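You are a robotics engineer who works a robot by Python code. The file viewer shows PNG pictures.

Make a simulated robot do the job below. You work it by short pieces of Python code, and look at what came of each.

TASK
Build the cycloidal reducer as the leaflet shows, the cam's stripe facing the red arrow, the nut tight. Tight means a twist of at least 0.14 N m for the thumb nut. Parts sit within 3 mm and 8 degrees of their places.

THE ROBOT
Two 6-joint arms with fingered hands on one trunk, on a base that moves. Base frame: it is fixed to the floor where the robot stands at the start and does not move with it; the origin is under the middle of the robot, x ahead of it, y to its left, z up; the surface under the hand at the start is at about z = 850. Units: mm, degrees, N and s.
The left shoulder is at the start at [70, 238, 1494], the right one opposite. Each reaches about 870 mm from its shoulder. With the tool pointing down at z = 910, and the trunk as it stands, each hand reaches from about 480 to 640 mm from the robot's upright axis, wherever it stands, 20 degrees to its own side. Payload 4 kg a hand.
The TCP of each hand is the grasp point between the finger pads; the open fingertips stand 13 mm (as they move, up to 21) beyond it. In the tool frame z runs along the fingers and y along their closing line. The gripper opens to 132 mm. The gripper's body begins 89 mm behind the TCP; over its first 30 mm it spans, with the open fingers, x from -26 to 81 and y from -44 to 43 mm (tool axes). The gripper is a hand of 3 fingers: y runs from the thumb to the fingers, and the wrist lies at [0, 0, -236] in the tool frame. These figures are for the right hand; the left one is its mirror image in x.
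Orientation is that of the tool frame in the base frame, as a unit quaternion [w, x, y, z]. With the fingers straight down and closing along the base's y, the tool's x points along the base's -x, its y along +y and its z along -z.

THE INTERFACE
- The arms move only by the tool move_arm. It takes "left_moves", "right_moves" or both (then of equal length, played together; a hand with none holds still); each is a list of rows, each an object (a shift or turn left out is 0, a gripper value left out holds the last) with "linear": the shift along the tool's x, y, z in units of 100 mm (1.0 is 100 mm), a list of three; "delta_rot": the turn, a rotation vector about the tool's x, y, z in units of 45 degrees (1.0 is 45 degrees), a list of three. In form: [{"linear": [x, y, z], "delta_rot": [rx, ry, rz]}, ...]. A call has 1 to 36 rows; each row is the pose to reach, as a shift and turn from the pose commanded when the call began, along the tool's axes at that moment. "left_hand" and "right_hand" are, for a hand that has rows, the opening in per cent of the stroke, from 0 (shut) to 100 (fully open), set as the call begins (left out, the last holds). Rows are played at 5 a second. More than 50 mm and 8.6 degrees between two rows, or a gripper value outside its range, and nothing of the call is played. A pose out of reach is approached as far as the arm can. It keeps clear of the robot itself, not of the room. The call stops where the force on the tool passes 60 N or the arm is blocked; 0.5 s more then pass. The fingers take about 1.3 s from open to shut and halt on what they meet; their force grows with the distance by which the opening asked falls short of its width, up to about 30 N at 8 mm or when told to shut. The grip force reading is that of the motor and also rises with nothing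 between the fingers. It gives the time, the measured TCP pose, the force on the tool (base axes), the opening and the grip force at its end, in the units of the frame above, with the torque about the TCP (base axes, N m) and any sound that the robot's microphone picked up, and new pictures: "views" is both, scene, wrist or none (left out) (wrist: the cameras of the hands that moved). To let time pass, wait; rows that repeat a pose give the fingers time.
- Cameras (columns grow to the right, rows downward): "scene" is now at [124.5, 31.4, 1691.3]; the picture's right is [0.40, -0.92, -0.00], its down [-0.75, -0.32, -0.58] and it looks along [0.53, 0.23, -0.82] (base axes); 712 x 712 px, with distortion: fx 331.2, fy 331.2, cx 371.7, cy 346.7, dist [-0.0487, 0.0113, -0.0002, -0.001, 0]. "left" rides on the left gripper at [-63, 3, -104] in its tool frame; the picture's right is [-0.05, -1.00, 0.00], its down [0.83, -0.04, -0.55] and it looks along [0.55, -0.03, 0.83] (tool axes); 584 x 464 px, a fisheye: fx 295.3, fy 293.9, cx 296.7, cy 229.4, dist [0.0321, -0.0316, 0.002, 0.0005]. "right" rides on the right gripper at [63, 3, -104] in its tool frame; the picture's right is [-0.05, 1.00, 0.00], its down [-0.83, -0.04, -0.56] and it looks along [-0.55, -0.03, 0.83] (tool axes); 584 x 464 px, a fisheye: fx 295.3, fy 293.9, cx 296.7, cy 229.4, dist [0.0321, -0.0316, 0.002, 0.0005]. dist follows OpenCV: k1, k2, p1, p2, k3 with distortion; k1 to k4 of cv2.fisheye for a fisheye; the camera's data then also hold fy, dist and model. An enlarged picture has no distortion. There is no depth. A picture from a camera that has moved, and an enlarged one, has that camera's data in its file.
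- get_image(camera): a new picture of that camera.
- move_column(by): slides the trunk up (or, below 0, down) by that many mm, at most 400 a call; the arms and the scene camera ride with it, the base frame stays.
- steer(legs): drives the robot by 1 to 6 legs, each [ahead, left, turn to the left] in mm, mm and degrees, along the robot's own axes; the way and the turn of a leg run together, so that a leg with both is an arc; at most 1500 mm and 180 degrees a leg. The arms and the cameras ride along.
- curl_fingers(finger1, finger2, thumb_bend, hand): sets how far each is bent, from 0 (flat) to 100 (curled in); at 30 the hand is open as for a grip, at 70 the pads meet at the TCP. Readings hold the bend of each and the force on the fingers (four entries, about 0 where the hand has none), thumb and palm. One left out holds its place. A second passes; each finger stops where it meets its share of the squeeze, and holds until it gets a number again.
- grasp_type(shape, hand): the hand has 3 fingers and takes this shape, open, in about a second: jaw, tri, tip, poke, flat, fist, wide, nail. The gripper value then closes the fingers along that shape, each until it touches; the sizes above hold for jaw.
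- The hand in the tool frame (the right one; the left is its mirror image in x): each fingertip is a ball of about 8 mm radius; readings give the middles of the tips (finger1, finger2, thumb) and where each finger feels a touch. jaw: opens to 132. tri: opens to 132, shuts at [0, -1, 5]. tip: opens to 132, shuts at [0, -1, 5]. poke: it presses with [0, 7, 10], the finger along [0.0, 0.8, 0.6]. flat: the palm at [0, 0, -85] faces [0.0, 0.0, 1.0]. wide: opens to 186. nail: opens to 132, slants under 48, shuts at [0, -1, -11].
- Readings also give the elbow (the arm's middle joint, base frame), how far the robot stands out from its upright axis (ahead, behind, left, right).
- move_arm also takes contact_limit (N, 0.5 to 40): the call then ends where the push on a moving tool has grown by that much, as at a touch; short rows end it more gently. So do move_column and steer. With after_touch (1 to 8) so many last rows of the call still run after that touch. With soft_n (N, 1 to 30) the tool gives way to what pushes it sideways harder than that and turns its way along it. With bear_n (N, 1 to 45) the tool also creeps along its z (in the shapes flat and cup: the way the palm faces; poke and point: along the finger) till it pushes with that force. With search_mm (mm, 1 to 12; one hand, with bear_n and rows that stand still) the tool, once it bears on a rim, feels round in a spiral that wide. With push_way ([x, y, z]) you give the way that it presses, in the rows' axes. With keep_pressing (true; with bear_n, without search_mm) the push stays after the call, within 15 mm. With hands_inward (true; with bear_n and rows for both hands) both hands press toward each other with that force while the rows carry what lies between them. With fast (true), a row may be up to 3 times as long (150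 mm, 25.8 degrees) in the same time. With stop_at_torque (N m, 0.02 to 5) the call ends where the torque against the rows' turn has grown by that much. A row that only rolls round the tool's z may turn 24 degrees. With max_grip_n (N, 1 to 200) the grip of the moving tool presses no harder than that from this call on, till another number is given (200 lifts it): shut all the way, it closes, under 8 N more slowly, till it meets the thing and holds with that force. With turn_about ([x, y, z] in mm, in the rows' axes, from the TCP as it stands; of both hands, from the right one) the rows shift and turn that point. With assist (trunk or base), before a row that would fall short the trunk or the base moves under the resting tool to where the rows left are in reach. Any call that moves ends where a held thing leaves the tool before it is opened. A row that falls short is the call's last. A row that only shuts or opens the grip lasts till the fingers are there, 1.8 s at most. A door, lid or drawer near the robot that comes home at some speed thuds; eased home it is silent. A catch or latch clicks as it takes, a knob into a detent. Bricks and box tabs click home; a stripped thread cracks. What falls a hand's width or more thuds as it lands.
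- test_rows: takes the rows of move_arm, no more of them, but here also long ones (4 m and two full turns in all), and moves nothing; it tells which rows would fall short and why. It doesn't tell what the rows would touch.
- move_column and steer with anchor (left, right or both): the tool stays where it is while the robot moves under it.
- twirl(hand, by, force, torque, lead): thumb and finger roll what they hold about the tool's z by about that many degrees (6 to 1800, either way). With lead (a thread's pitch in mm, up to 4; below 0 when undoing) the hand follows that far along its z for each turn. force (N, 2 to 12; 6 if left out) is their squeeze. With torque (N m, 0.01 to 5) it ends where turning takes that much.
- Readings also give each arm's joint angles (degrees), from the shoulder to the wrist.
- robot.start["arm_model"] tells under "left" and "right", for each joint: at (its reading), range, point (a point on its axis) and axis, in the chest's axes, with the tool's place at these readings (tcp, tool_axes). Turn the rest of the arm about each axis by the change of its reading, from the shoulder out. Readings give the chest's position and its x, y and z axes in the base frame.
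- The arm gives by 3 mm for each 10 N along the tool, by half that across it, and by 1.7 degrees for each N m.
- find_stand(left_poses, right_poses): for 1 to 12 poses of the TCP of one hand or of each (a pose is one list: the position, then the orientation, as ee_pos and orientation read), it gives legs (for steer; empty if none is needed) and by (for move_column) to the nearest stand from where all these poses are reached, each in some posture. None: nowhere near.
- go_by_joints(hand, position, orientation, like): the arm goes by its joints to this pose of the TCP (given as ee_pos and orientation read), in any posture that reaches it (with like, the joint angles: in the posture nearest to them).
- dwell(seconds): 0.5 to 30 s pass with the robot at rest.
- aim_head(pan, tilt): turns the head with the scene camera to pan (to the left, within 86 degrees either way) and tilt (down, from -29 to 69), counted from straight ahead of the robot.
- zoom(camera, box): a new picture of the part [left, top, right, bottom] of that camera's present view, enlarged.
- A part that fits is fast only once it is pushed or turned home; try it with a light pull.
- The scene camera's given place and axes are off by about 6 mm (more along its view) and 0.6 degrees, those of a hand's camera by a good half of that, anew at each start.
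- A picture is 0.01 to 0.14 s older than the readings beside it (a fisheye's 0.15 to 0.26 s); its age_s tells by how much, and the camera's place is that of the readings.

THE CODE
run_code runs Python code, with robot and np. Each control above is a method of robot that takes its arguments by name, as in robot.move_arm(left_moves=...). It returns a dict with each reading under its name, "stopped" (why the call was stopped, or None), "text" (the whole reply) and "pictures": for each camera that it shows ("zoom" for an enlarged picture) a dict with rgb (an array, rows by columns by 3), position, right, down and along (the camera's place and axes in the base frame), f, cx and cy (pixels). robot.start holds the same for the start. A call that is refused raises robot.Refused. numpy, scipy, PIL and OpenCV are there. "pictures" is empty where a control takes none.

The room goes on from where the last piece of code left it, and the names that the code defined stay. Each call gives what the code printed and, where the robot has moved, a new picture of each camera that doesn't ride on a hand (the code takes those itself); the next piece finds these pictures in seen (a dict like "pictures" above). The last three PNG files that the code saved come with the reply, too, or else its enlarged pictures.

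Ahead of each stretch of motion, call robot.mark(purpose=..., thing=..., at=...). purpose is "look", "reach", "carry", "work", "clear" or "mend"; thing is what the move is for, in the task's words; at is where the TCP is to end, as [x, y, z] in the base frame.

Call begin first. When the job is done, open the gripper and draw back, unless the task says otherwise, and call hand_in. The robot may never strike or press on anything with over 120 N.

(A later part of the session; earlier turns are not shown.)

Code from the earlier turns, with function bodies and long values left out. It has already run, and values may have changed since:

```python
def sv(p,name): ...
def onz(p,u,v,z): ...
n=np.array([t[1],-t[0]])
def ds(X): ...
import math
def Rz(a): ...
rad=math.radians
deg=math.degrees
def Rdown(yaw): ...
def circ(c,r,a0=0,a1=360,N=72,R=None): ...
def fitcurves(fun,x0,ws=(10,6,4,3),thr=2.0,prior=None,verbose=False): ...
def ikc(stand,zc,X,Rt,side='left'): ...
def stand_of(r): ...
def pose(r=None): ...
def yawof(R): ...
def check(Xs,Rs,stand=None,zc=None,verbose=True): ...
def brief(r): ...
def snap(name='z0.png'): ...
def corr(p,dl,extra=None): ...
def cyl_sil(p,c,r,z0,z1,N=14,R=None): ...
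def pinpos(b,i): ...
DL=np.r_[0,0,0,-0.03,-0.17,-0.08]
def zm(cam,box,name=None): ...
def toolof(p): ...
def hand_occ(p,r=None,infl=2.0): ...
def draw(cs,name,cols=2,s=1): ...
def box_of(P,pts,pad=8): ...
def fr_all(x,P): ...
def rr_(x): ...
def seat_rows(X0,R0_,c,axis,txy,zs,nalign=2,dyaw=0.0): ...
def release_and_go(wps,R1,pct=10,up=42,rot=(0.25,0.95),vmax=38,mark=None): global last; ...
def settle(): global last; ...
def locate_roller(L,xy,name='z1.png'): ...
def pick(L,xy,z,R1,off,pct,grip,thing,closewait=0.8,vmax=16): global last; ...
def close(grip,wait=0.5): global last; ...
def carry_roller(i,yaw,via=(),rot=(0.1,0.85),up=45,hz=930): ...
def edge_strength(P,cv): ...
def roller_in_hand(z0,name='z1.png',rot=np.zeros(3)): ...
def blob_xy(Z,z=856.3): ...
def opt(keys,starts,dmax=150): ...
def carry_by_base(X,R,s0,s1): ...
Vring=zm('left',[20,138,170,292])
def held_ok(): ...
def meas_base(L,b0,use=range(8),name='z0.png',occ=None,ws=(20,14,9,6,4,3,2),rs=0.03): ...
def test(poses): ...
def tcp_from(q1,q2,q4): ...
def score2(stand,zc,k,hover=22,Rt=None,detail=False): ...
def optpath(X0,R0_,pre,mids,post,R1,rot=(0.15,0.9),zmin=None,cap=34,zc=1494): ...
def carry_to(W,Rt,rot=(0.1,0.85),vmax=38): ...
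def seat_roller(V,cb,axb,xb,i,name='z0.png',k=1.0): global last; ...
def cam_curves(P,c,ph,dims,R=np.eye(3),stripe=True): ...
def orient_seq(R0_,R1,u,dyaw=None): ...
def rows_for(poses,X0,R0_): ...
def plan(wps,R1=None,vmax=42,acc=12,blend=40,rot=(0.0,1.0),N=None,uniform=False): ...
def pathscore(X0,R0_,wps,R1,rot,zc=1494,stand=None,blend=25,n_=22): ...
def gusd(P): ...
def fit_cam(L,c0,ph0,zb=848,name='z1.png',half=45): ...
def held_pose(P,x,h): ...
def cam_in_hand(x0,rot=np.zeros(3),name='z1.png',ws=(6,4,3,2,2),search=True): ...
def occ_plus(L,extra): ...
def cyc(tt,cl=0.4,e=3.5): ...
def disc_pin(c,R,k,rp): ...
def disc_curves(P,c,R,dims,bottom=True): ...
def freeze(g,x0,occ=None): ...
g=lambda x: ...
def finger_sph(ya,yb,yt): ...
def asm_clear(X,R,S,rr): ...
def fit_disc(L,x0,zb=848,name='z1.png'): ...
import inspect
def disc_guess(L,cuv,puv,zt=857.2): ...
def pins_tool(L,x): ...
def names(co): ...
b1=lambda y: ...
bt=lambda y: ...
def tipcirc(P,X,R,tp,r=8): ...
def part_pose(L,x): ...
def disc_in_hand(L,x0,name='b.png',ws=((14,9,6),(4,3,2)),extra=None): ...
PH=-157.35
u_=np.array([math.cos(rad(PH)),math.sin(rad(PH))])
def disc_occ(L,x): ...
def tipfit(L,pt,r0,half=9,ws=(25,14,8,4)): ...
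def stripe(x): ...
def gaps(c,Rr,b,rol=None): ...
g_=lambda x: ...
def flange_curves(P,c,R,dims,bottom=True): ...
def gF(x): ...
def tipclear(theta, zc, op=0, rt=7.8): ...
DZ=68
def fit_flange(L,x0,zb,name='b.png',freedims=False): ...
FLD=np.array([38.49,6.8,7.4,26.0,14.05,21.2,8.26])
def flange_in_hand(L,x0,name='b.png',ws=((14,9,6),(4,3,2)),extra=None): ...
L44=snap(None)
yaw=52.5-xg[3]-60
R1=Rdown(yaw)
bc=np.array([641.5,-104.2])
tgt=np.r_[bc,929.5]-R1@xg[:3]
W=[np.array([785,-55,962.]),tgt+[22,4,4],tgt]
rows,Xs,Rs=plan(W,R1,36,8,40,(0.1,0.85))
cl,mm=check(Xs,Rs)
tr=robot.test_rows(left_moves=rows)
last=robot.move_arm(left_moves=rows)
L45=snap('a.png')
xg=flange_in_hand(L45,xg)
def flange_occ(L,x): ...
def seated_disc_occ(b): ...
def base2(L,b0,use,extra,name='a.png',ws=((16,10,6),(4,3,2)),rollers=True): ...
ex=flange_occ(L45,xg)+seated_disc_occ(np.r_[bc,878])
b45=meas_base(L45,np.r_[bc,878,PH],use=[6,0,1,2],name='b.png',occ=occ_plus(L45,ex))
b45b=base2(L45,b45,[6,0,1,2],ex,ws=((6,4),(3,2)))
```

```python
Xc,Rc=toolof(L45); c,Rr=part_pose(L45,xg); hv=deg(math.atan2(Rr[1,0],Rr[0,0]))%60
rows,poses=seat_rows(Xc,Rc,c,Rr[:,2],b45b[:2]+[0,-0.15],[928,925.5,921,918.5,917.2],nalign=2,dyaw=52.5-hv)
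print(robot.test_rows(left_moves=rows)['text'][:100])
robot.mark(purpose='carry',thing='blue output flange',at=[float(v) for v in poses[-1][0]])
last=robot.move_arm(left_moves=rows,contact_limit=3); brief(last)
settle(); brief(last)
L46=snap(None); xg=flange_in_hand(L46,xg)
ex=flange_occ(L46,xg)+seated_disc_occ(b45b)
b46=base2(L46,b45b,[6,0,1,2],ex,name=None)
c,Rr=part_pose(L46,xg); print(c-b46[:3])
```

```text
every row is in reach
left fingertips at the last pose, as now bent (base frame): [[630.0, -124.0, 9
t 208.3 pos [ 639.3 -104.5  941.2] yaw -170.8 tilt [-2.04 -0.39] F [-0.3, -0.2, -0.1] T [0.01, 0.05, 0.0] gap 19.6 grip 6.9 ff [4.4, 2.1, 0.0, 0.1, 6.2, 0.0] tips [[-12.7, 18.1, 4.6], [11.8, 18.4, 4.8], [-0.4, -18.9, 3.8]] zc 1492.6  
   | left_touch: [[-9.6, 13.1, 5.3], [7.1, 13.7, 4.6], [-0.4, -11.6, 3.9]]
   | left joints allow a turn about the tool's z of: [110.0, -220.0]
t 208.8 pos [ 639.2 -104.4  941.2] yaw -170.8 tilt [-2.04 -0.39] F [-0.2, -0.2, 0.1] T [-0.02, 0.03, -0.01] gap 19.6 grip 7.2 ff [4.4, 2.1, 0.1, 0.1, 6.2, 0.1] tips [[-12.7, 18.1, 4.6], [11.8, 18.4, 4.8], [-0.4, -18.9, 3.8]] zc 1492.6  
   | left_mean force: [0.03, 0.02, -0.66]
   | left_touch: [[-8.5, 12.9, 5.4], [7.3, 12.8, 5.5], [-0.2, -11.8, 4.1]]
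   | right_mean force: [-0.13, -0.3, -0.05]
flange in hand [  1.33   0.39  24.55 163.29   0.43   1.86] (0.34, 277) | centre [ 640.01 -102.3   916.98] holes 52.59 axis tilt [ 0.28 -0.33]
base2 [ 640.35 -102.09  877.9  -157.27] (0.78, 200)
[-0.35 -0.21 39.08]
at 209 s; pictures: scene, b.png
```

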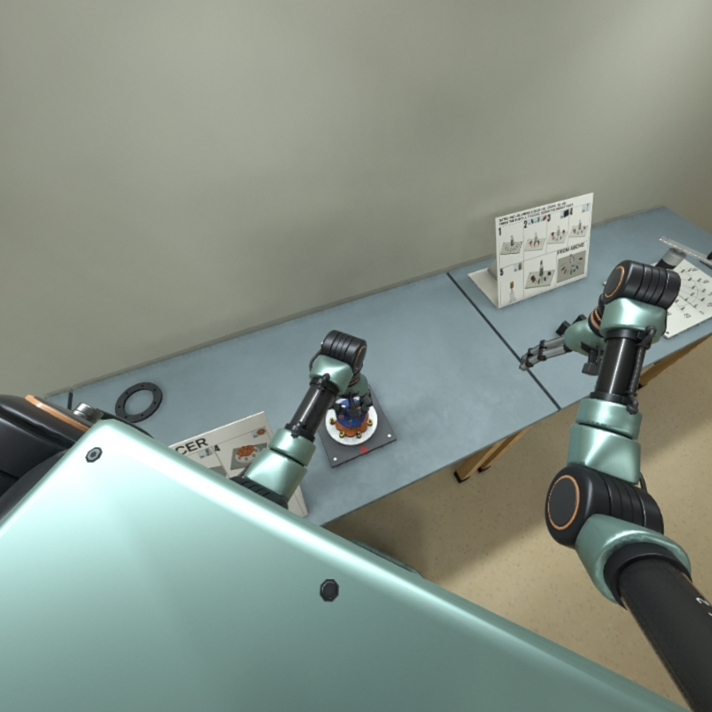

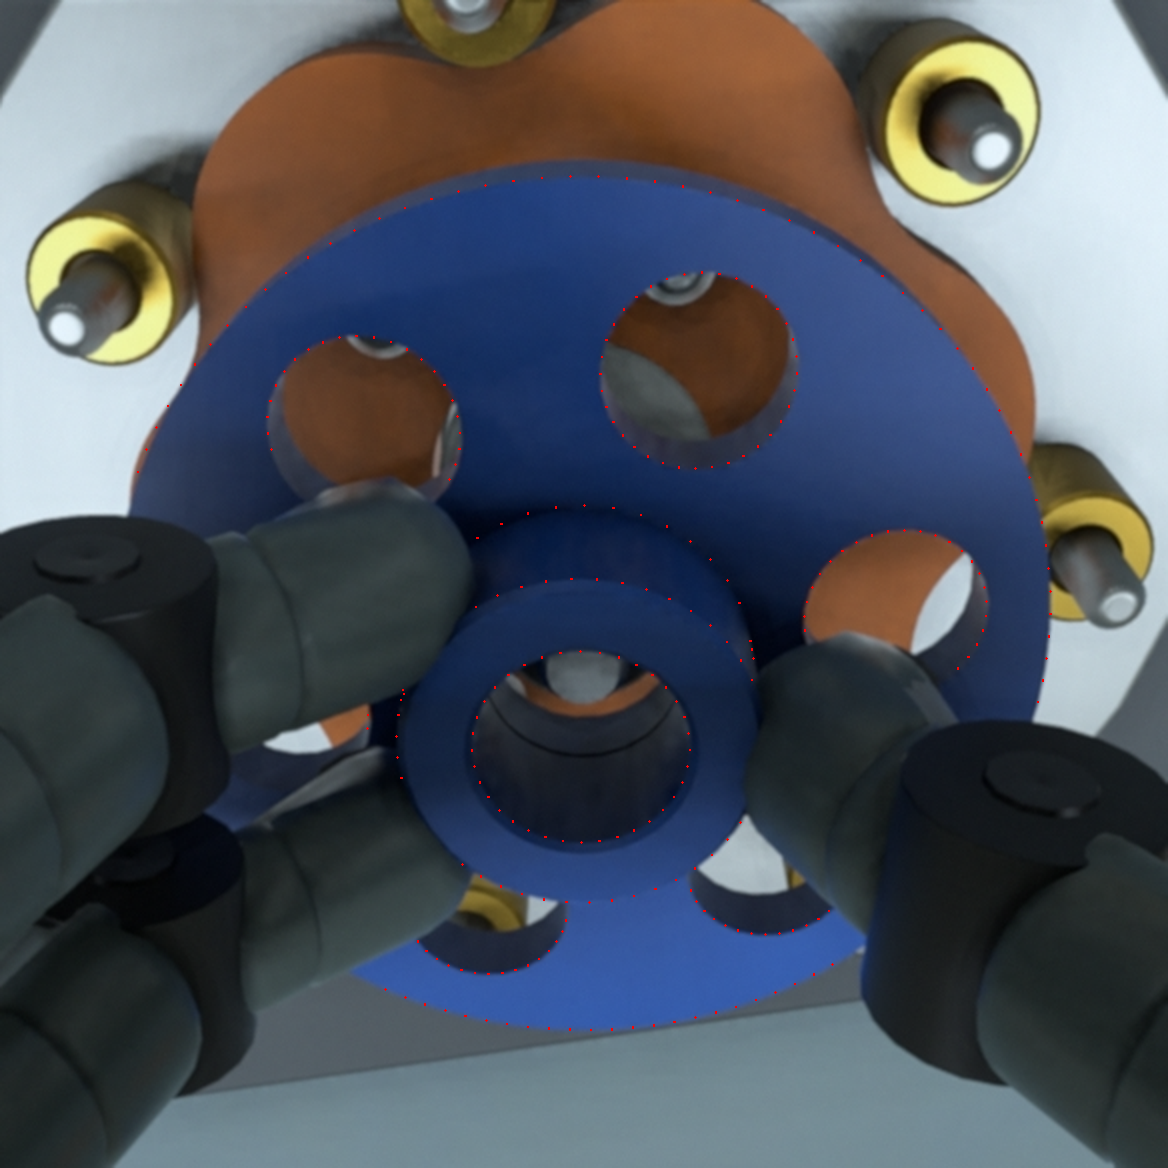

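```python
Xc,Rc=toolof(L46); hv=deg(math.atan2(Rr[1,0],Rr[0,0]))%60; zb=b46[2]
rows,poses=seat_rows(Xc,Rc,c,Rr[:,2],b46[:2]+[-0.05,-0.08],[zb+h for h in (37.8,35.8,33.5,29.5,26,23.5,20,16,12.5,10,8.7)],nalign=1,dyaw=52.6-hv)
robot.mark(purpose='carry',thing='blue output flange',at=[float(v) for v in poses[-1][0]])
last=robot.move_arm(left_moves=rows,contact_limit=3); brief(last)
settle(); brief(last)
L47=snap('a.png'); xg2=flange_in_hand(L47,xg)
ex=flange_occ(L47,xg2)+seated_disc_occ(b46)
b47=base2(L47,b46,[6,0,1,2],ex,name=None)
c,Rr=part_pose(L47,xg2); print(c-b47[:3])
```

```text
t 211.5 pos [ 639.7 -104.5  911.5] yaw -170.8 tilt [-1.65 -0.94] F [-0.4, -0.9, 1.6] T [-0.07, -0.01, 0.03] gap 16.9 grip 4.9 ff [2.9, 1.7, 0.1, 0.1, 4.1, 0.1] tips [[-12.1, 16.0, 5.3], [11.9, 14.8, 3.4], [-0.1, -15.7, 4.3]] zc 1492.6  
   | left_touch: [[-8.0, 12.8, 9.9], [7.6, 12.8, 12.2], [0.3, -12.4, 3.4]]
   | left joints allow a turn about the tool's z of: [110.0, -220.0]
t 212.0 pos [ 639.7 -104.7  911.4] yaw -170.8 tilt [-1.64 -1.05] F [-0.1, 0.0, 1.0] T [-0.02, -0.02, -0.02] gap 15.9 grip 7.1 ff [2.8, 1.9, 0.1, 0.0, 4.4, 0.1] tips [[-12.1, 14.7, 3.8], [11.3, 15.1, 5.2], [-0.1, -15.7, 4.3]] zc 1492.6  
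   | left_mean force: [-0.02, 0.58, 2.36]
   | left_touch: [[-8.6, 13.4, 9.9], [7.9, 13.1, 11.8], [-0.8, -11.6, 3.7]]
   | right_mean force: [0.02, -0.38, 0.05]
flange in hand [  1.54   0.48  23.71 162.67   0.88   1.69] (0.28, 243) | centre [ 641.64 -103.33  888.79] holes 51.90 axis tilt [-0.04 -0.25]
base2 [ 641.53 -103.05  878.41 -157.35] (0.84, 200)
[ 0.11 -0.28 10.39]
at 212 s; pictures: scene, a.png, b.png
```

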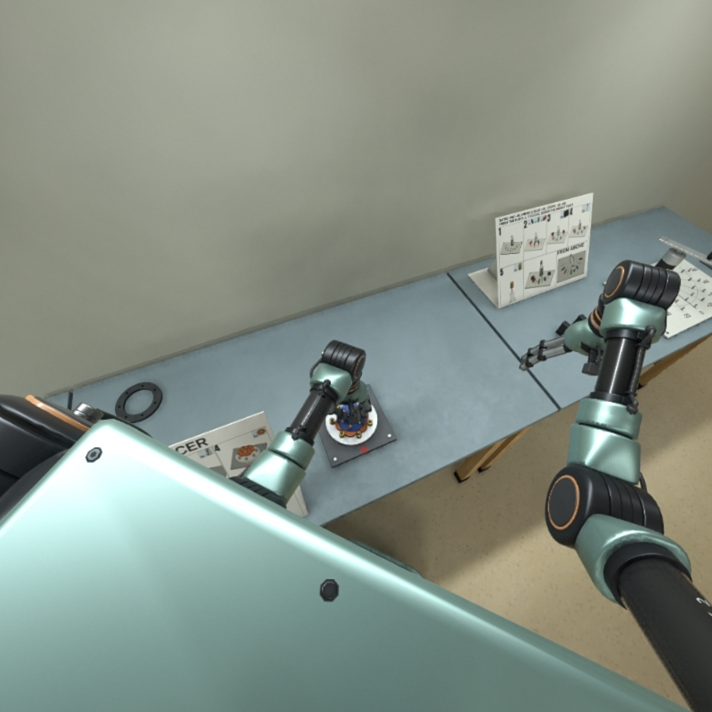

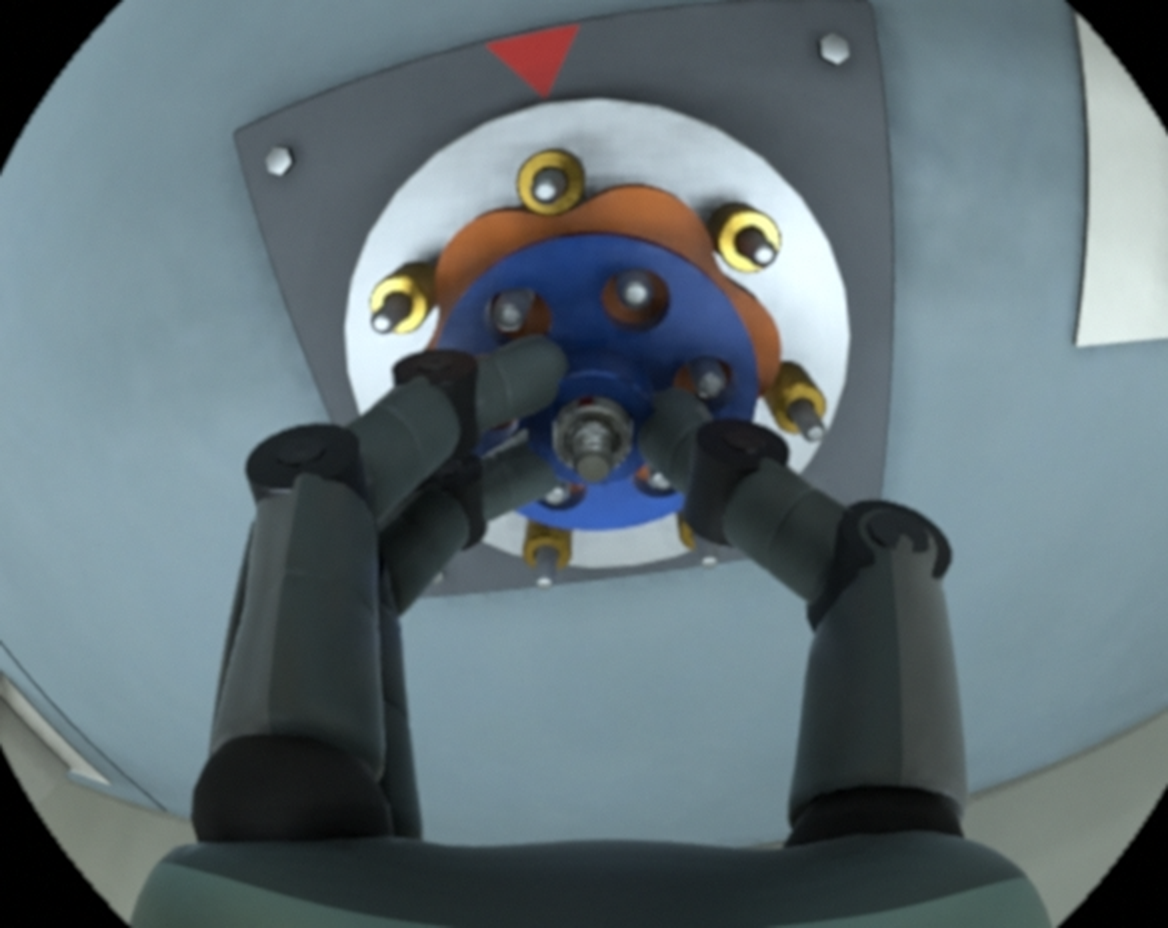

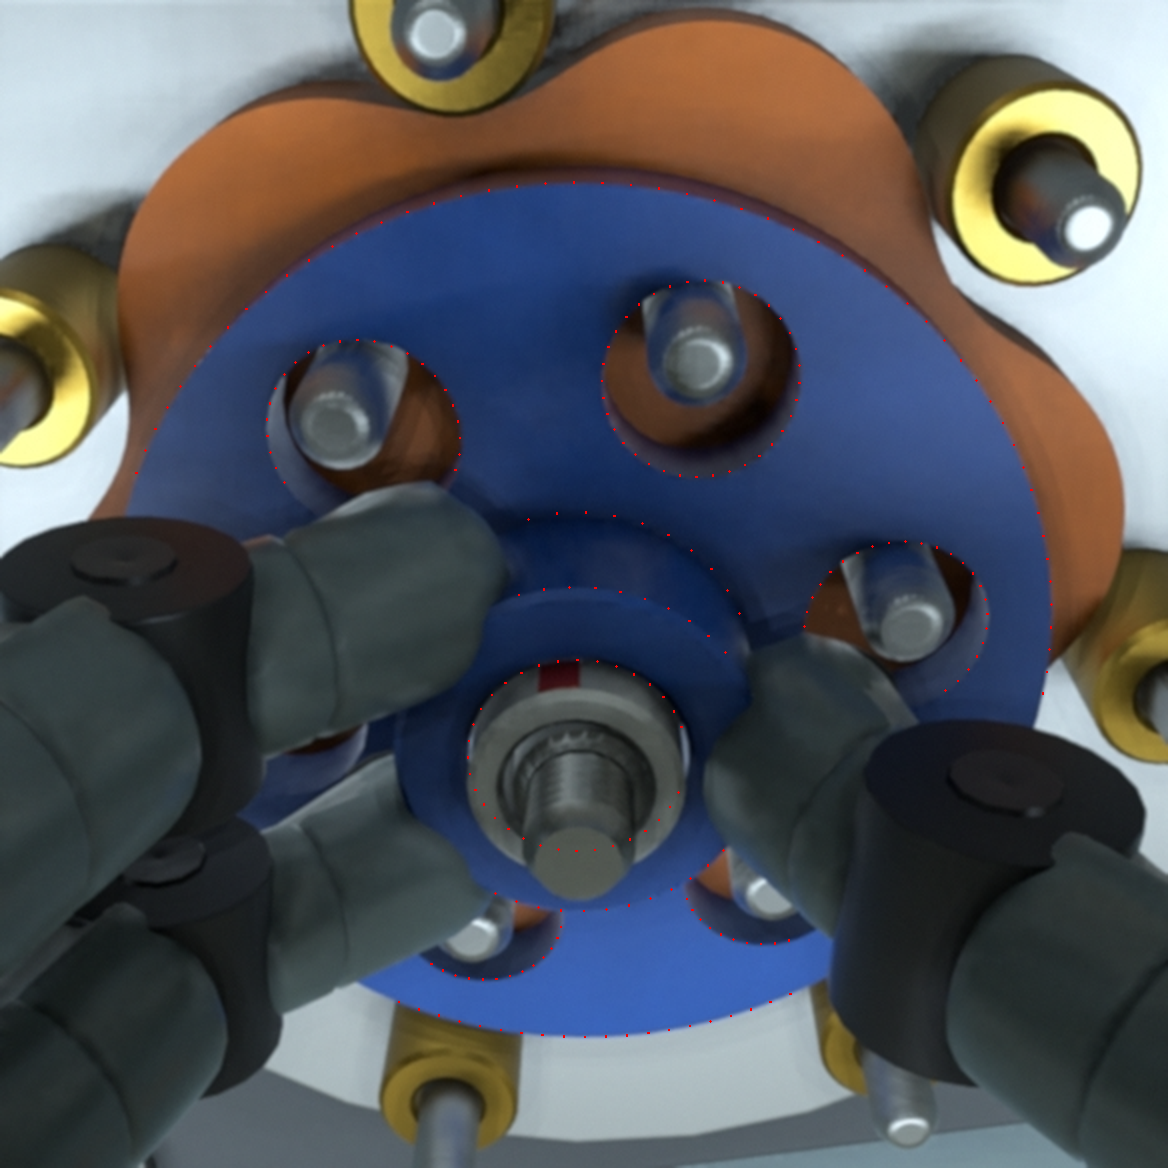

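```python
X,R=pose()
robot.mark(purpose='clear',thing='blue output flange',at=[float(X[0]),float(X[1]),float(X[2]+1)])
last=robot.move_arm(left_moves=rows_for([(X+[0,0,1.2],R)],X,R),left_hand=18.5); brief(last)
Sr=zm('scene',[105,370,172,437],'a.png')
sv(Vring,'b.png')
```

```text
t 212.7 pos [ 639.5 -104.5  911.5] yaw -170.8 tilt [-1.65 -0.94] F [-0.5, -0.4, 0.7] T [0.05, -0.01, -0.05] gap 21.8 grip 0.1 ff [0.1, 0.1, 0.0, 0.0, 0.5, 0.1] tips [[-12.1, 18.6, 4.9], [11.3, 18.5, 4.8], [0.0, -18.7, 3.6]] zc 1492.6  
   | left_touch: [-, -, [-7.1, -22.1, 7.4]]
   | left joints allow a turn about the tool's z of: [110.0, -220.0]
at 213 s; pictures: scene, a.png, b.png
```

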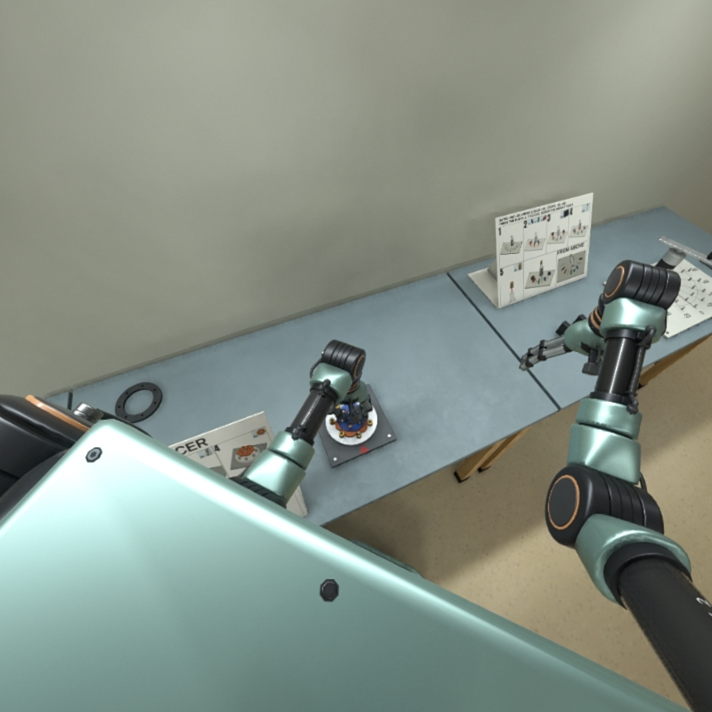

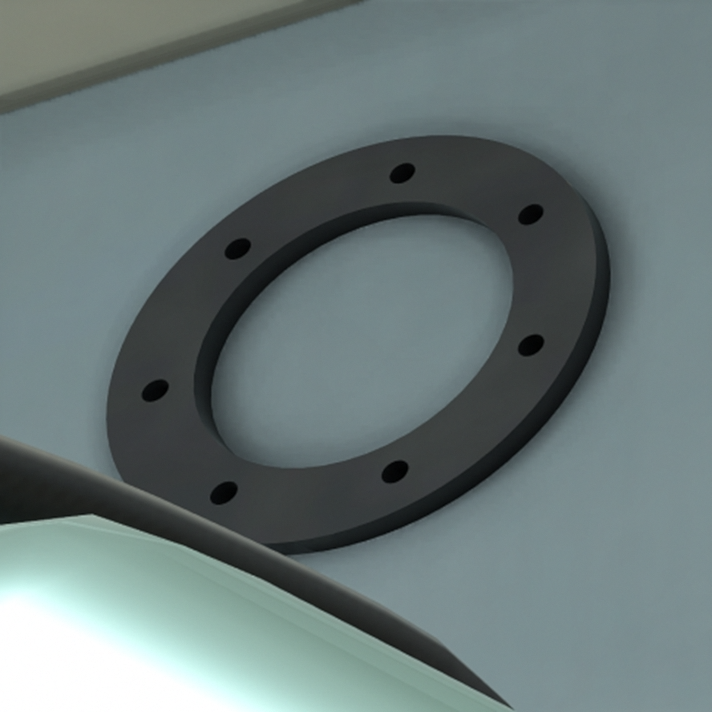

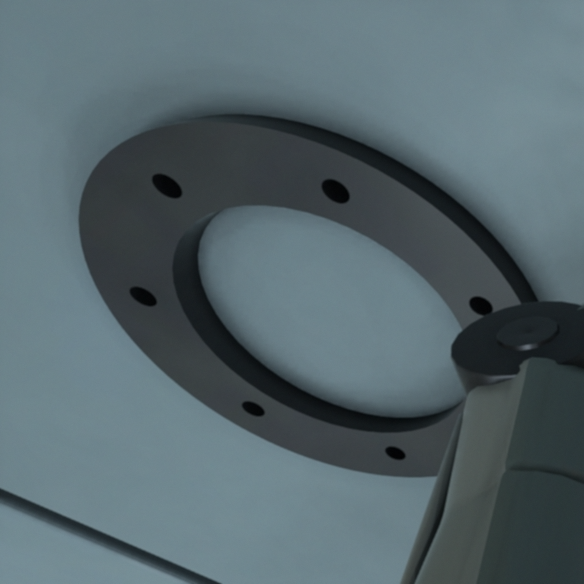

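```python
def ring_curves(P,c,R,dims,bottom=True):
    ro,ri,th,rh=dims; c=np.array(c,float); z=R[:,2]; cam=np.array(P['position'])
    cs=[(P,circ(c+th*z,ro,N=160,R=R),np.ones(160,bool)),(P,circ(c+th*z,ri,N=120,R=R),np.ones(120,bool))]
    if bottom:
        for r_,sg in ((ro,1),(ri,-1)):
            ob=circ(c,r_,N=120,R=R); nw=sg*(ob-c)/r_; cs.append((P,ob,((cam-ob)*nw).sum(1)/np.linalg.norm(cam-ob,axis=1)>0.25))
    for k in range(7):
        a=rad(360/7*k); cs.append((P,circ(c+th*z+R@np.array([50*math.cos(a),50*math.sin(a),0]),rh,N=20,R=R),np.ones(20,bool)))
    return cs
Sr_=corr(Sr,np.zeros(6)); Vr_=corr(Vring,DL)
def guess(P,uv):
    hp=np.array([onz(P,u,v,854) for u,v in uv]); A=np.c_[2*hp[:,:2],np.ones(len(hp))]; s=np.linalg.lstsq(A,(hp[:,:2]**2).sum(1),rcond=None)[0]; c=s[:2]
    an=np.arctan2(hp[:,1]-c[1],hp[:,0]-c[0]); return np.r_[c,deg(np.angle(np.exp(7j*an).mean()))/7],math.sqrt(s[2]+c@c)
g1_,r1=guess(Sr_,[(402,173),(531,214),(531,345),(395,472),(223,493),(154,390),(237,249)]); g2_,r2=guess(Vr_,[(167,185),(335,191),(481,305),(395,453),(253,409),(143,296)]); print(g1_,r1,g2_,r2)
def gR(x): return ring_curves(Sr_,[x[0],x[1],x[3]],Rz(rad(x[2])),x[8:12])+ring_curves(Vr_,[x[4],x[5],x[7]],Rz(rad(x[6])),x[8:12])
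x=np.r_[g1_,848,g2_,848,62,39.5,6,3.3]
for w_ in ((14,8,5),(4,3,2)):
    f_=freeze(gR,x); x,q=fitcurves(f_,x,ws=w_,thr=0.6)
print(x,q); draw(f_(x),'a.png',2,1); xrg=x.copy()
```

```text
[703.03 506.47   6.54] 50.556357366704134 [704.95 498.07   6.88] 50.92265658357276
[698.77 499.75   6.61 854.84 705.83 495.21   6.94 848.56  61.99  40.4    7.81   3.21] (0.42, 983)
at 213 s; pictures: a.png
```

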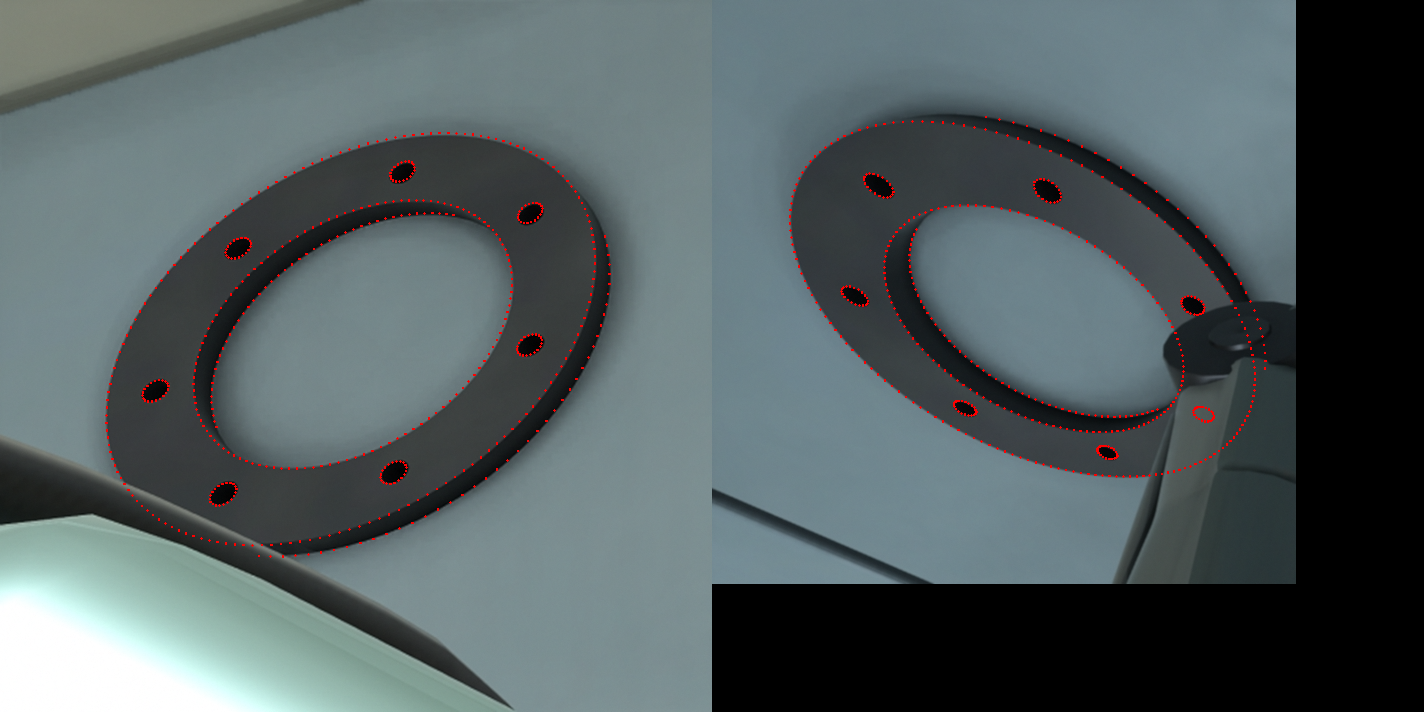

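```python
RGD=np.array([62.0,40.3,7.9,3.25]); rg0=np.array([706.0,495.0,6.8]); st=stand_of(last); print(st)
for y_ in (-157.6,-130):
    for zc in (1400,1380,1370,1360,1350,1340,1330):
        out=[]
        for z_ in (900,863):
            r=ikc(st,zc,np.array([rg0[0],rg0[1],z_]),Rdown(y_)); out.append(None if r is None else (np.round(r[0]).tolist(),round(r[1]),r[2]))
        print(y_,zc,out)
for z_ in (1020,1040,1060): r=ikc(st,1493,np.array([rg0[0],rg0[1],z_]),Rdown(-157.6)); print(z_,np.round(r[0]),round(r[1]))
```

```text
(159.3, -116.2, -24.9)
-157.6 1400 [([2.0, 64.0, 0.0, 30.0, 75.0, -68.0, -100.0], 75, 17), None]
-157.6 1380 [([-7.0, 68.0, 0.0, 37.0, 82.0, -68.0, -95.0], 71, 17), ([13.0, 60.0, 0.0, 19.0, 67.0, -67.0, -106.0], 54, 17)]
-157.6 1370 [([-11.0, 70.0, 0.0, 40.0, 86.0, -68.0, -94.0], 72, 17), ([5.0, 62.0, 0.0, 26.0, 72.0, -68.0, -102.0], 43, 17)]
-157.6 1360 [([-15.0, 73.0, 0.0, 43.0, 90.0, -67.0, -92.0], 74, 17), ([0.0, 64.0, 0.0, 31.0, 76.0, -68.0, -99.0], 38, 17)]
-157.6 1350 [([-20.0, 75.0, 0.0, 45.0, 95.0, -66.0, -91.0], 78, 17), ([-4.0, 66.0, 0.0, 35.0, 80.0, -68.0, -97.0], 35, 17)]
-157.6 1340 [([-26.0, 79.0, 0.0, 47.0, 101.0, -64.0, -91.0], 85, 17), ([-8.0, 69.0, 0.0, 38.0, 83.0, -68.0, -95.0], 34, 17)]
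-157.6 1330 [([-34.0, 83.0, 0.0, 49.0, 109.0, -61.0, -91.0], 98, 17), ([-12.0, 71.0, 0.0, 41.0, 87.0, -68.0, -93.0], 35, 17)]
-130 1400 [([2.0, 64.0, 0.0, 30.0, 75.0, -68.0, -72.0], 75, 17), None]
-130 1380 [([-7.0, 68.0, 0.0, 37.0, 82.0, -68.0, -68.0], 71, 17), ([13.0, 60.0, 0.0, 19.0, 67.0, -67.0, -78.0], 54, 17)]
-130 1370 [([-11.0, 70.0, 0.0, 40.0, 86.0, -68.0, -66.0], 72, 17), ([5.0, 62.0, 0.0, 26.0, 72.0, -68.0, -74.0], 43, 17)]
-130 1360 [([-15.0, 73.0, 0.0, 43.0, 90.0, -67.0, -65.0], 74, 17), ([0.0, 64.0, 0.0, 31.0, 76.0, -68.0, -71.0], 38, 17)]
-130 1350 [([-20.0, 75.0, 0.0, 45.0, 95.0, -66.0, -64.0], 78, 17), ([-4.0, 66.0, 0.0, 35.0, 80.0, -68.0, -69.0], 35, 17)]
-130 1340 [([-26.0, 79.0, 0.0, 47.0, 101.0, -64.0, -63.0], 85, 17), ([-8.0, 69.0, 0.0, 38.0, 83.0, -68.0, -67.0], 34, 17)]
-130 1330 [([-34.0, 83.0, 0.0, 49.0, 109.0, -61.0, -64.0], 98, 17), ([-12.0, 71.0, 0.0, 41.0, 87.0, -68.0, -66.0], 35, 17)]
1020 [-10.  69.   0.  39.  85. -68. -94.] 191
1040 [-19.  74.   0.  44.  93. -66. -92.] 216
1060 [-31.  81.   0.  48. 106. -62. -91.] 252
at 213 s; pictures: none, as the robot has not moved
```

```python
X,R=pose(); DZ=130; yaw=-150.0; R1=Rdown(yaw); ROFF=np.array([1.3,-0.7,0])
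hov=np.r_[rg0[:2],899+DZ]-R1@ROFF
W=optpath(X,R,[X+[0,0,22],X+[0,0,40]],[[690,60,1000],[720,300,1030]],[hov],R1,rot=(0.15,0.9),zmin=[960,980],cap=36)
rows,Xs,Rs=plan(W,R1,46,10,40,(0.15,0.9)); cl,mm=check(Xs,Rs); print(np.round(Xs))
tr=robot.test_rows(left_moves=rows); print(tr['text'][:100])
```

```text
via [[687.0, 8.0, 997.0], [862.0, 302.0, 1031.0]] len 752 scores [44, 44, 52, 39, 36, 38, 44, 55, 71, 80, 91, 102, 101, 79, 36, 36, 51, 60, 52, 41, 31, 25]
  rows 21 clear 35 (13, array([674., -23., 985.])) joint margin 6.1 q end [-15.  72.   0.  43.  90. -67. -85.] min elbow 37 max dq 15.3
[[ 640. -104.  918.]
 [ 640. -104.  935.]
 [ 645.  -92.  955.]
 [ 658.  -62.  969.]
 [ 674.  -23.  985.]
 [ 693.   16.  997.]
 [ 715.   55. 1002.]
 [ 738.   93. 1007.]
 [ 761.  132. 1011.]
 [ 784.  170. 1016.]
 [ 807.  209. 1020.]
 [ 829.  247. 1024.]
 [ 849.  287. 1029.]
 [ 839.  329. 1030.]
 [ 811.  364. 1030.]
 [ 782.  399. 1030.]
 [ 755.  433. 1030.]
 [ 733.  460. 1029.]
 [ 718.  479. 1029.]
 [ 708.  490. 1029.]
 [ 705.  494. 1029.]]
every row is in reach
left fingertips at the last pose, as now bent (base frame): [[703.0, 472.0, 10
at 213 s; pictures: scene
```

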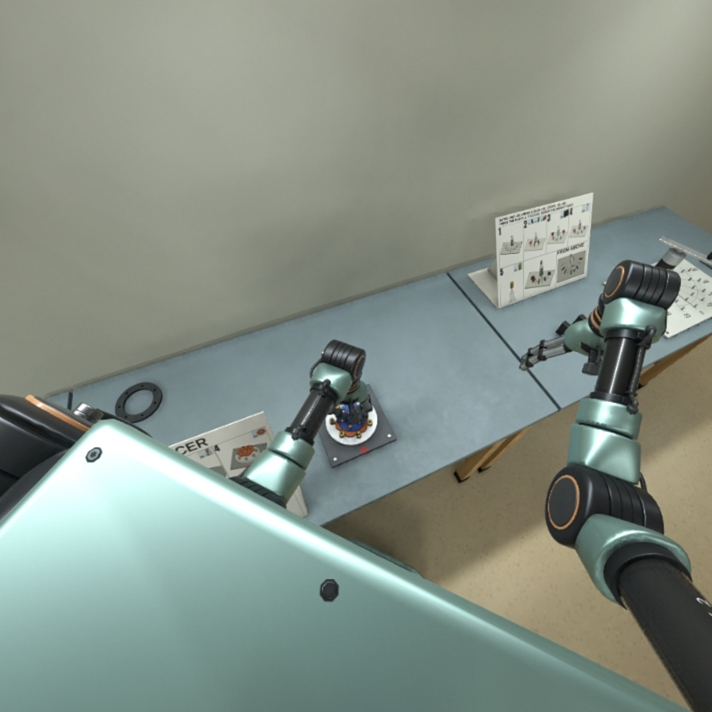

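```python
src=inspect.getsource(pathscore).replace("gusd(cam)-28))","gusd(cam)-28,965-X[:2]@n-WALLR[0],965-cam[:2]@n-30))").replace("(80-r[0][1])*3","(86-r[0][1])*3"); WALLR=[85]; exec(src)
def showpath(Xs,Rs,zc=None):
    for X_,R_ in zip(Xs,Rs):
        r=ikc(stand_of(last),zc or last['chest position'][2],X_,R_); print(np.round(X_),round(X_[:2]@n),None if r is None else (np.round(r[0]),round(r[1])))
W=optpath(X,R,[X+[0,0,22],X+[0,0,40]],[[690,30,995],[760,300,1000]],[hov],R1,rot=(0.15,0.9),zmin=[960,960],cap=36)
rows,Xs,Rs=plan(W,R1,46,10,50,(0.15,0.9)); cl,mm=check(Xs,Rs); showpath(Xs,Rs)
tr=robot.test_rows(left_moves=rows); print(tr['text'][:100])
```

```text
via [[676.0, 63.0, 994.0], [751.0, 330.0, 1015.0]] len 660 scores [44, 42, 57, 40, 37, 36, 37, 38, 52, 71, 90, 92, 81, 72, 66, 64, 58, 49, 41, 38, 38, 40]
  rows 19 clear 35 (13, array([659., -14., 975.])) joint margin 6.1 q end [-15.  72.   0.  43.  90. -67. -85.] min elbow 43 max dq 9.7
[ 640. -104.  918.] 552 (array([  3.,  -3.,   0.,  88.,  -1., -93., -56.]), 68)
[ 640. -104.  935.] 552 (array([  3.,  -3.,   0.,  91.,  -2., -96., -56.]), 71)
[643. -90. 953.] 560 (array([  3.,  -1.,   0.,  95.,   1., -99., -56.]), 64)
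[650. -56. 964.] 580 (array([   2.,    5.,    0.,   98.,    7., -101.,  -55.]), 43)
[659. -14. 975.] 604 (array([  -0.,   14.,    0.,  101.,   16., -101.,  -52.]), 35)
[669.  29. 985.] 629 (array([  -2.,   24.,    0.,  102.,   25., -100.,  -48.]), 37)
[679.  72. 993.] 655 (array([ -4.,  33.,   0., 102.,  35., -96., -44.]), 52)
[691. 115. 998.] 683 (array([ -7.,  42.,   0., 100.,  43., -91., -42.]), 78)
[ 703.  158. 1002.] 710 (array([ -9.,  50.,   0.,  96.,  51., -85., -42.]), 108)
[ 715.  201. 1005.] 738 (array([-11.,  57.,   0.,  91.,  58., -80., -44.]), 133)
[ 727.  245. 1008.] 766 (array([-13.,  62.,   0.,  85.,  64., -75., -48.]), 154)
[ 739.  288. 1012.] 793 (array([-12.,  65.,   0.,  78.,  68., -73., -53.]), 166)
[ 744.  332. 1015.] 815 (array([-12.,  67.,   0.,  71.,  72., -71., -58.]), 178)
[ 738.  376. 1019.] 826 (array([-16.,  70.,   0.,  65.,  79., -68., -63.]), 195)
[ 726.  419. 1023.] 831 (array([-20.,  73.,   0.,  59.,  87., -64., -69.]), 210)
[ 717.  452. 1025.] 835 (array([-21.,  74.,   0.,  53.,  90., -64., -75.]), 213)
[ 711.  475. 1027.] 838 (array([-19.,  73.,   0.,  48.,  91., -65., -80.]), 209)
[ 707.  489. 1029.] 839 (array([-16.,  72.,   0.,  44.,  90., -66., -84.]), 205)
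[ 705.  494. 1029.] 840 (array([-15.,  72.,   0.,  43.,  90., -67., -85.]), 204)
every row is in reach
left fingertips at the last pose, as now bent (base frame): [[703.0, 472.0, 10
at 213 s; pictures: scene
```

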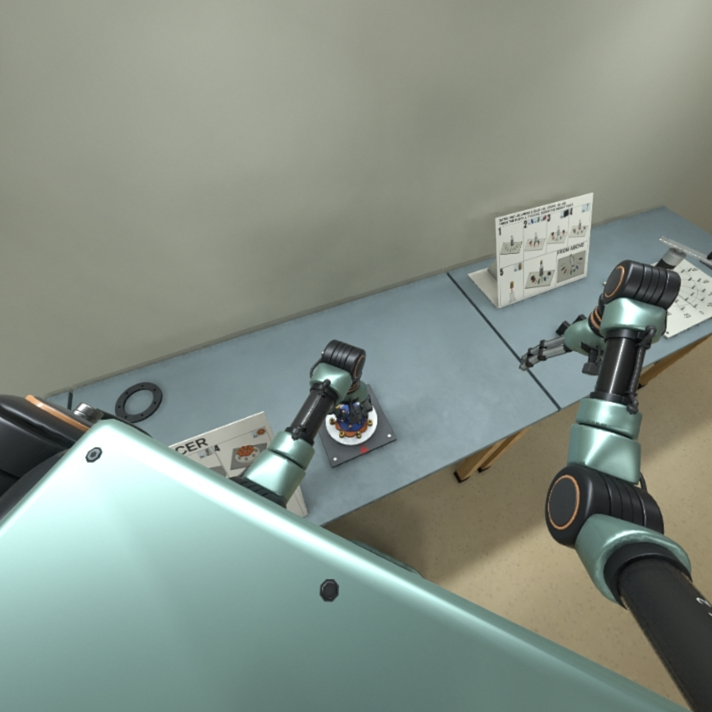

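```python
Sx=seen['scene']; print([np.round(ds(onz(Sx,u,v,848))) for u,v in [(500,308),(588,280),(470,272),(610,330)]], ds(np.array(last['right_ee_pos'])))
robot.mark(purpose='reach',thing='black retaining ring',at=[float(v) for v in hov-[0,0,DZ]])
last=robot.move_arm(left_moves=rows); brief(last)
assert not last['stopped']
last=robot.move_column(by=-float(DZ)); brief(last)
settle(); L48=snap('a.png'); S48=zm('scene',[310,365,395,450],'b.png')
```

```text
[array([ 724., -948.,  848.]), array([  706., -1340.,   848.]), array([ 917., -954.,  848.]), array([  496., -1229.,   848.])] [ 365.06 -733.11 1136.2 ]
t 217.7 pos [ 704.2  493.5 1029.6] yaw -149.9 tilt [-0.25  0.05] F [-1.0, 0.6, -1.1] T [0.01, -0.01, -0.04] gap 25.2 grip 0.0 ff [0.0, 0.0, 0.0, 0.0, 0.1, 0.1] tips [[-11.9, 20.1, 5.3], [11.6, 19.4, 5.6], [0.5, -21.6, 4.2]] zc 1491.1  
   | left joints allow a turn about the tool's z of: [80.0, -250.0]
t 219.8 pos [702.4 494.8 899.8] yaw -149.9 tilt [-0.22 -0.06] F [-0.1, -0.1, -0.2] T [0.0, -0.02, 0.01] gap 25.2 grip 0.0 ff [0.0, 0.0, 0.1, 0.0, 0.0, 0.1] tips [[-11.9, 20.1, 5.3], [11.6, 19.4, 5.6], [0.5, -21.6, 4.2]] zc 1365.2
at 220 s; pictures: scene, a.png, b.png
```

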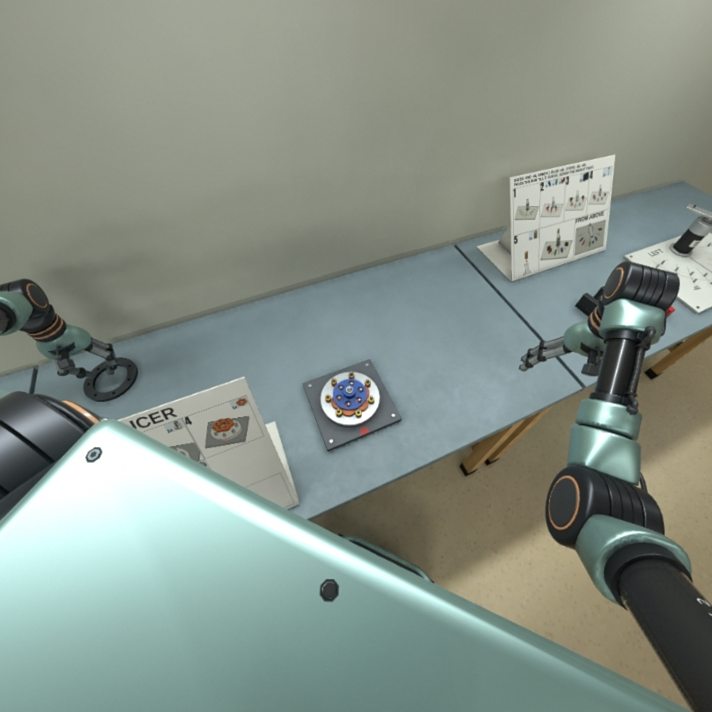

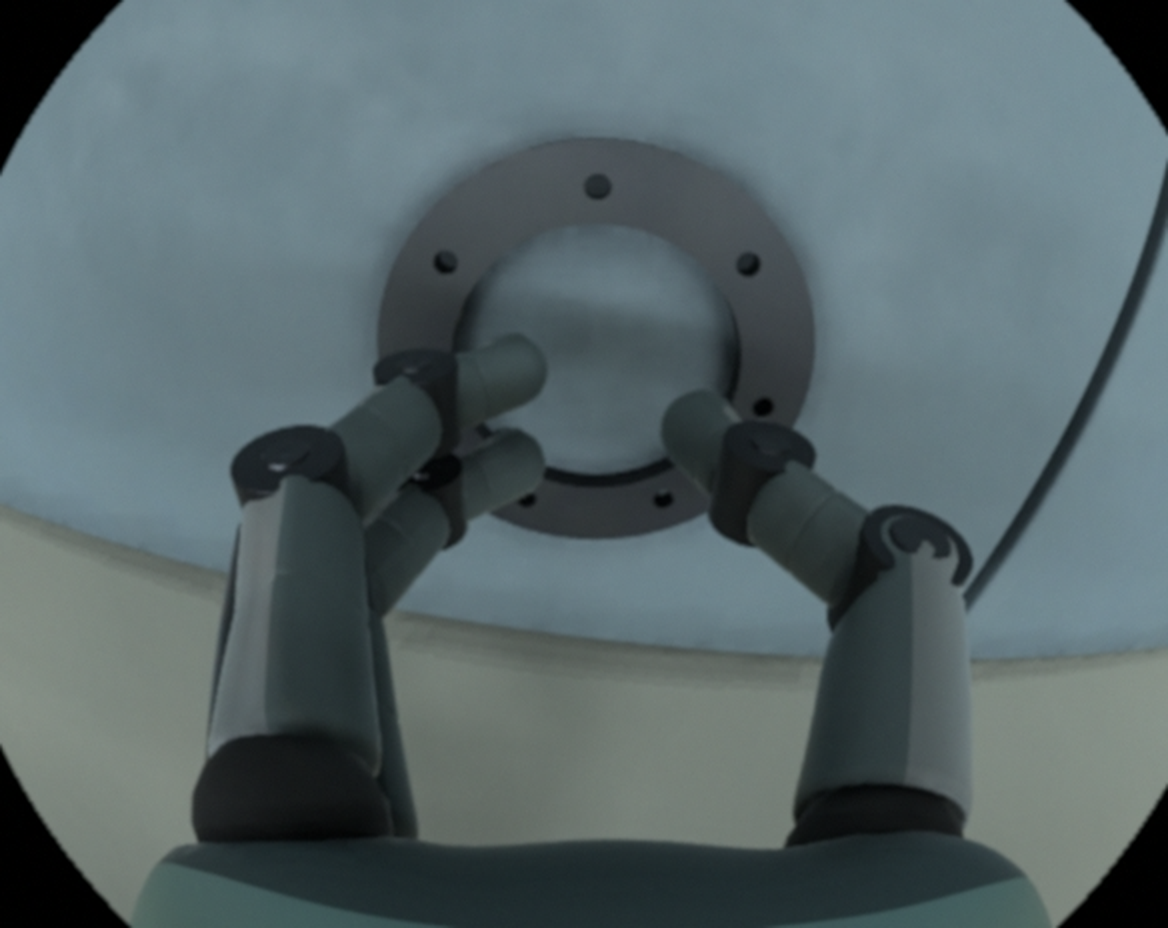

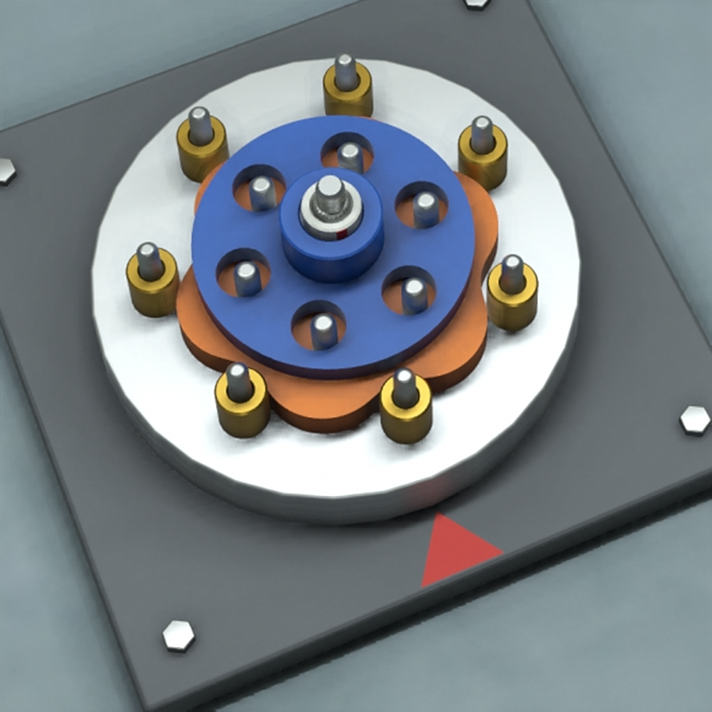

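```python
def fit_ring(L,x0,zb,name='b.png',freedims=False,ws0=(22,14,8)):
    P0=corr(L,DL); Z=zm('left',box_of(P0,circ([x0[0],x0[1],zb+5],65),4)); P=corr(Z,DL); occ=hand_occ(L,infl=1)
    if freedims:
        g=lambda x:ring_curves(P,[x[0],x[1],x[3]],Rz(rad(x[2])),x[4:8]); x=np.r_[x0[:3],zb,RGD]; pr=lambda x:np.r_[(x[6]-7.9)*1]
    else:
        g=lambda x:ring_curves(P,[x[0],x[1],x[3]],Rz(rad(x[2])),RGD); x=np.r_[x0[:3],zb]; pr=lambda x:[(x[3]-zb)/0.5]
    for ws in (ws0,(5,3,2)):
        f=freeze(g,x,occ); x,q=fitcurves(f,x,ws=ws,thr=0.6,prior=pr)
    draw(f(x),name,1,2); print('ring',x,q); return x
g1_,r1=guess(corr(L48,DL),np.array([(597,186),(748,264),(763,407),(663,498),(445,262)])/2); print(g1_,r1)
xr=fit_ring(L48,g1_,848)
xr2=fit_ring(L48,xr,xr[3],freedims=True,ws0=(6,4))
Xc,Rc=toolof(L48); print(Xc,yawof(Rc),np.degrees(Rc[:2,2]))
```

```text
[709.29 497.14   7.02] 50.48704009003795
ring [708.82 496.81   6.97 848.29] (0.36, 327)
ring [708.83 496.8    6.97 848.47  61.95  40.39   7.72   3.27] (0.19, 327)
[703.96 493.86 900.16] -149.91564775819705 [-0.05 -0.15]
at 220 s; pictures: b.png
```

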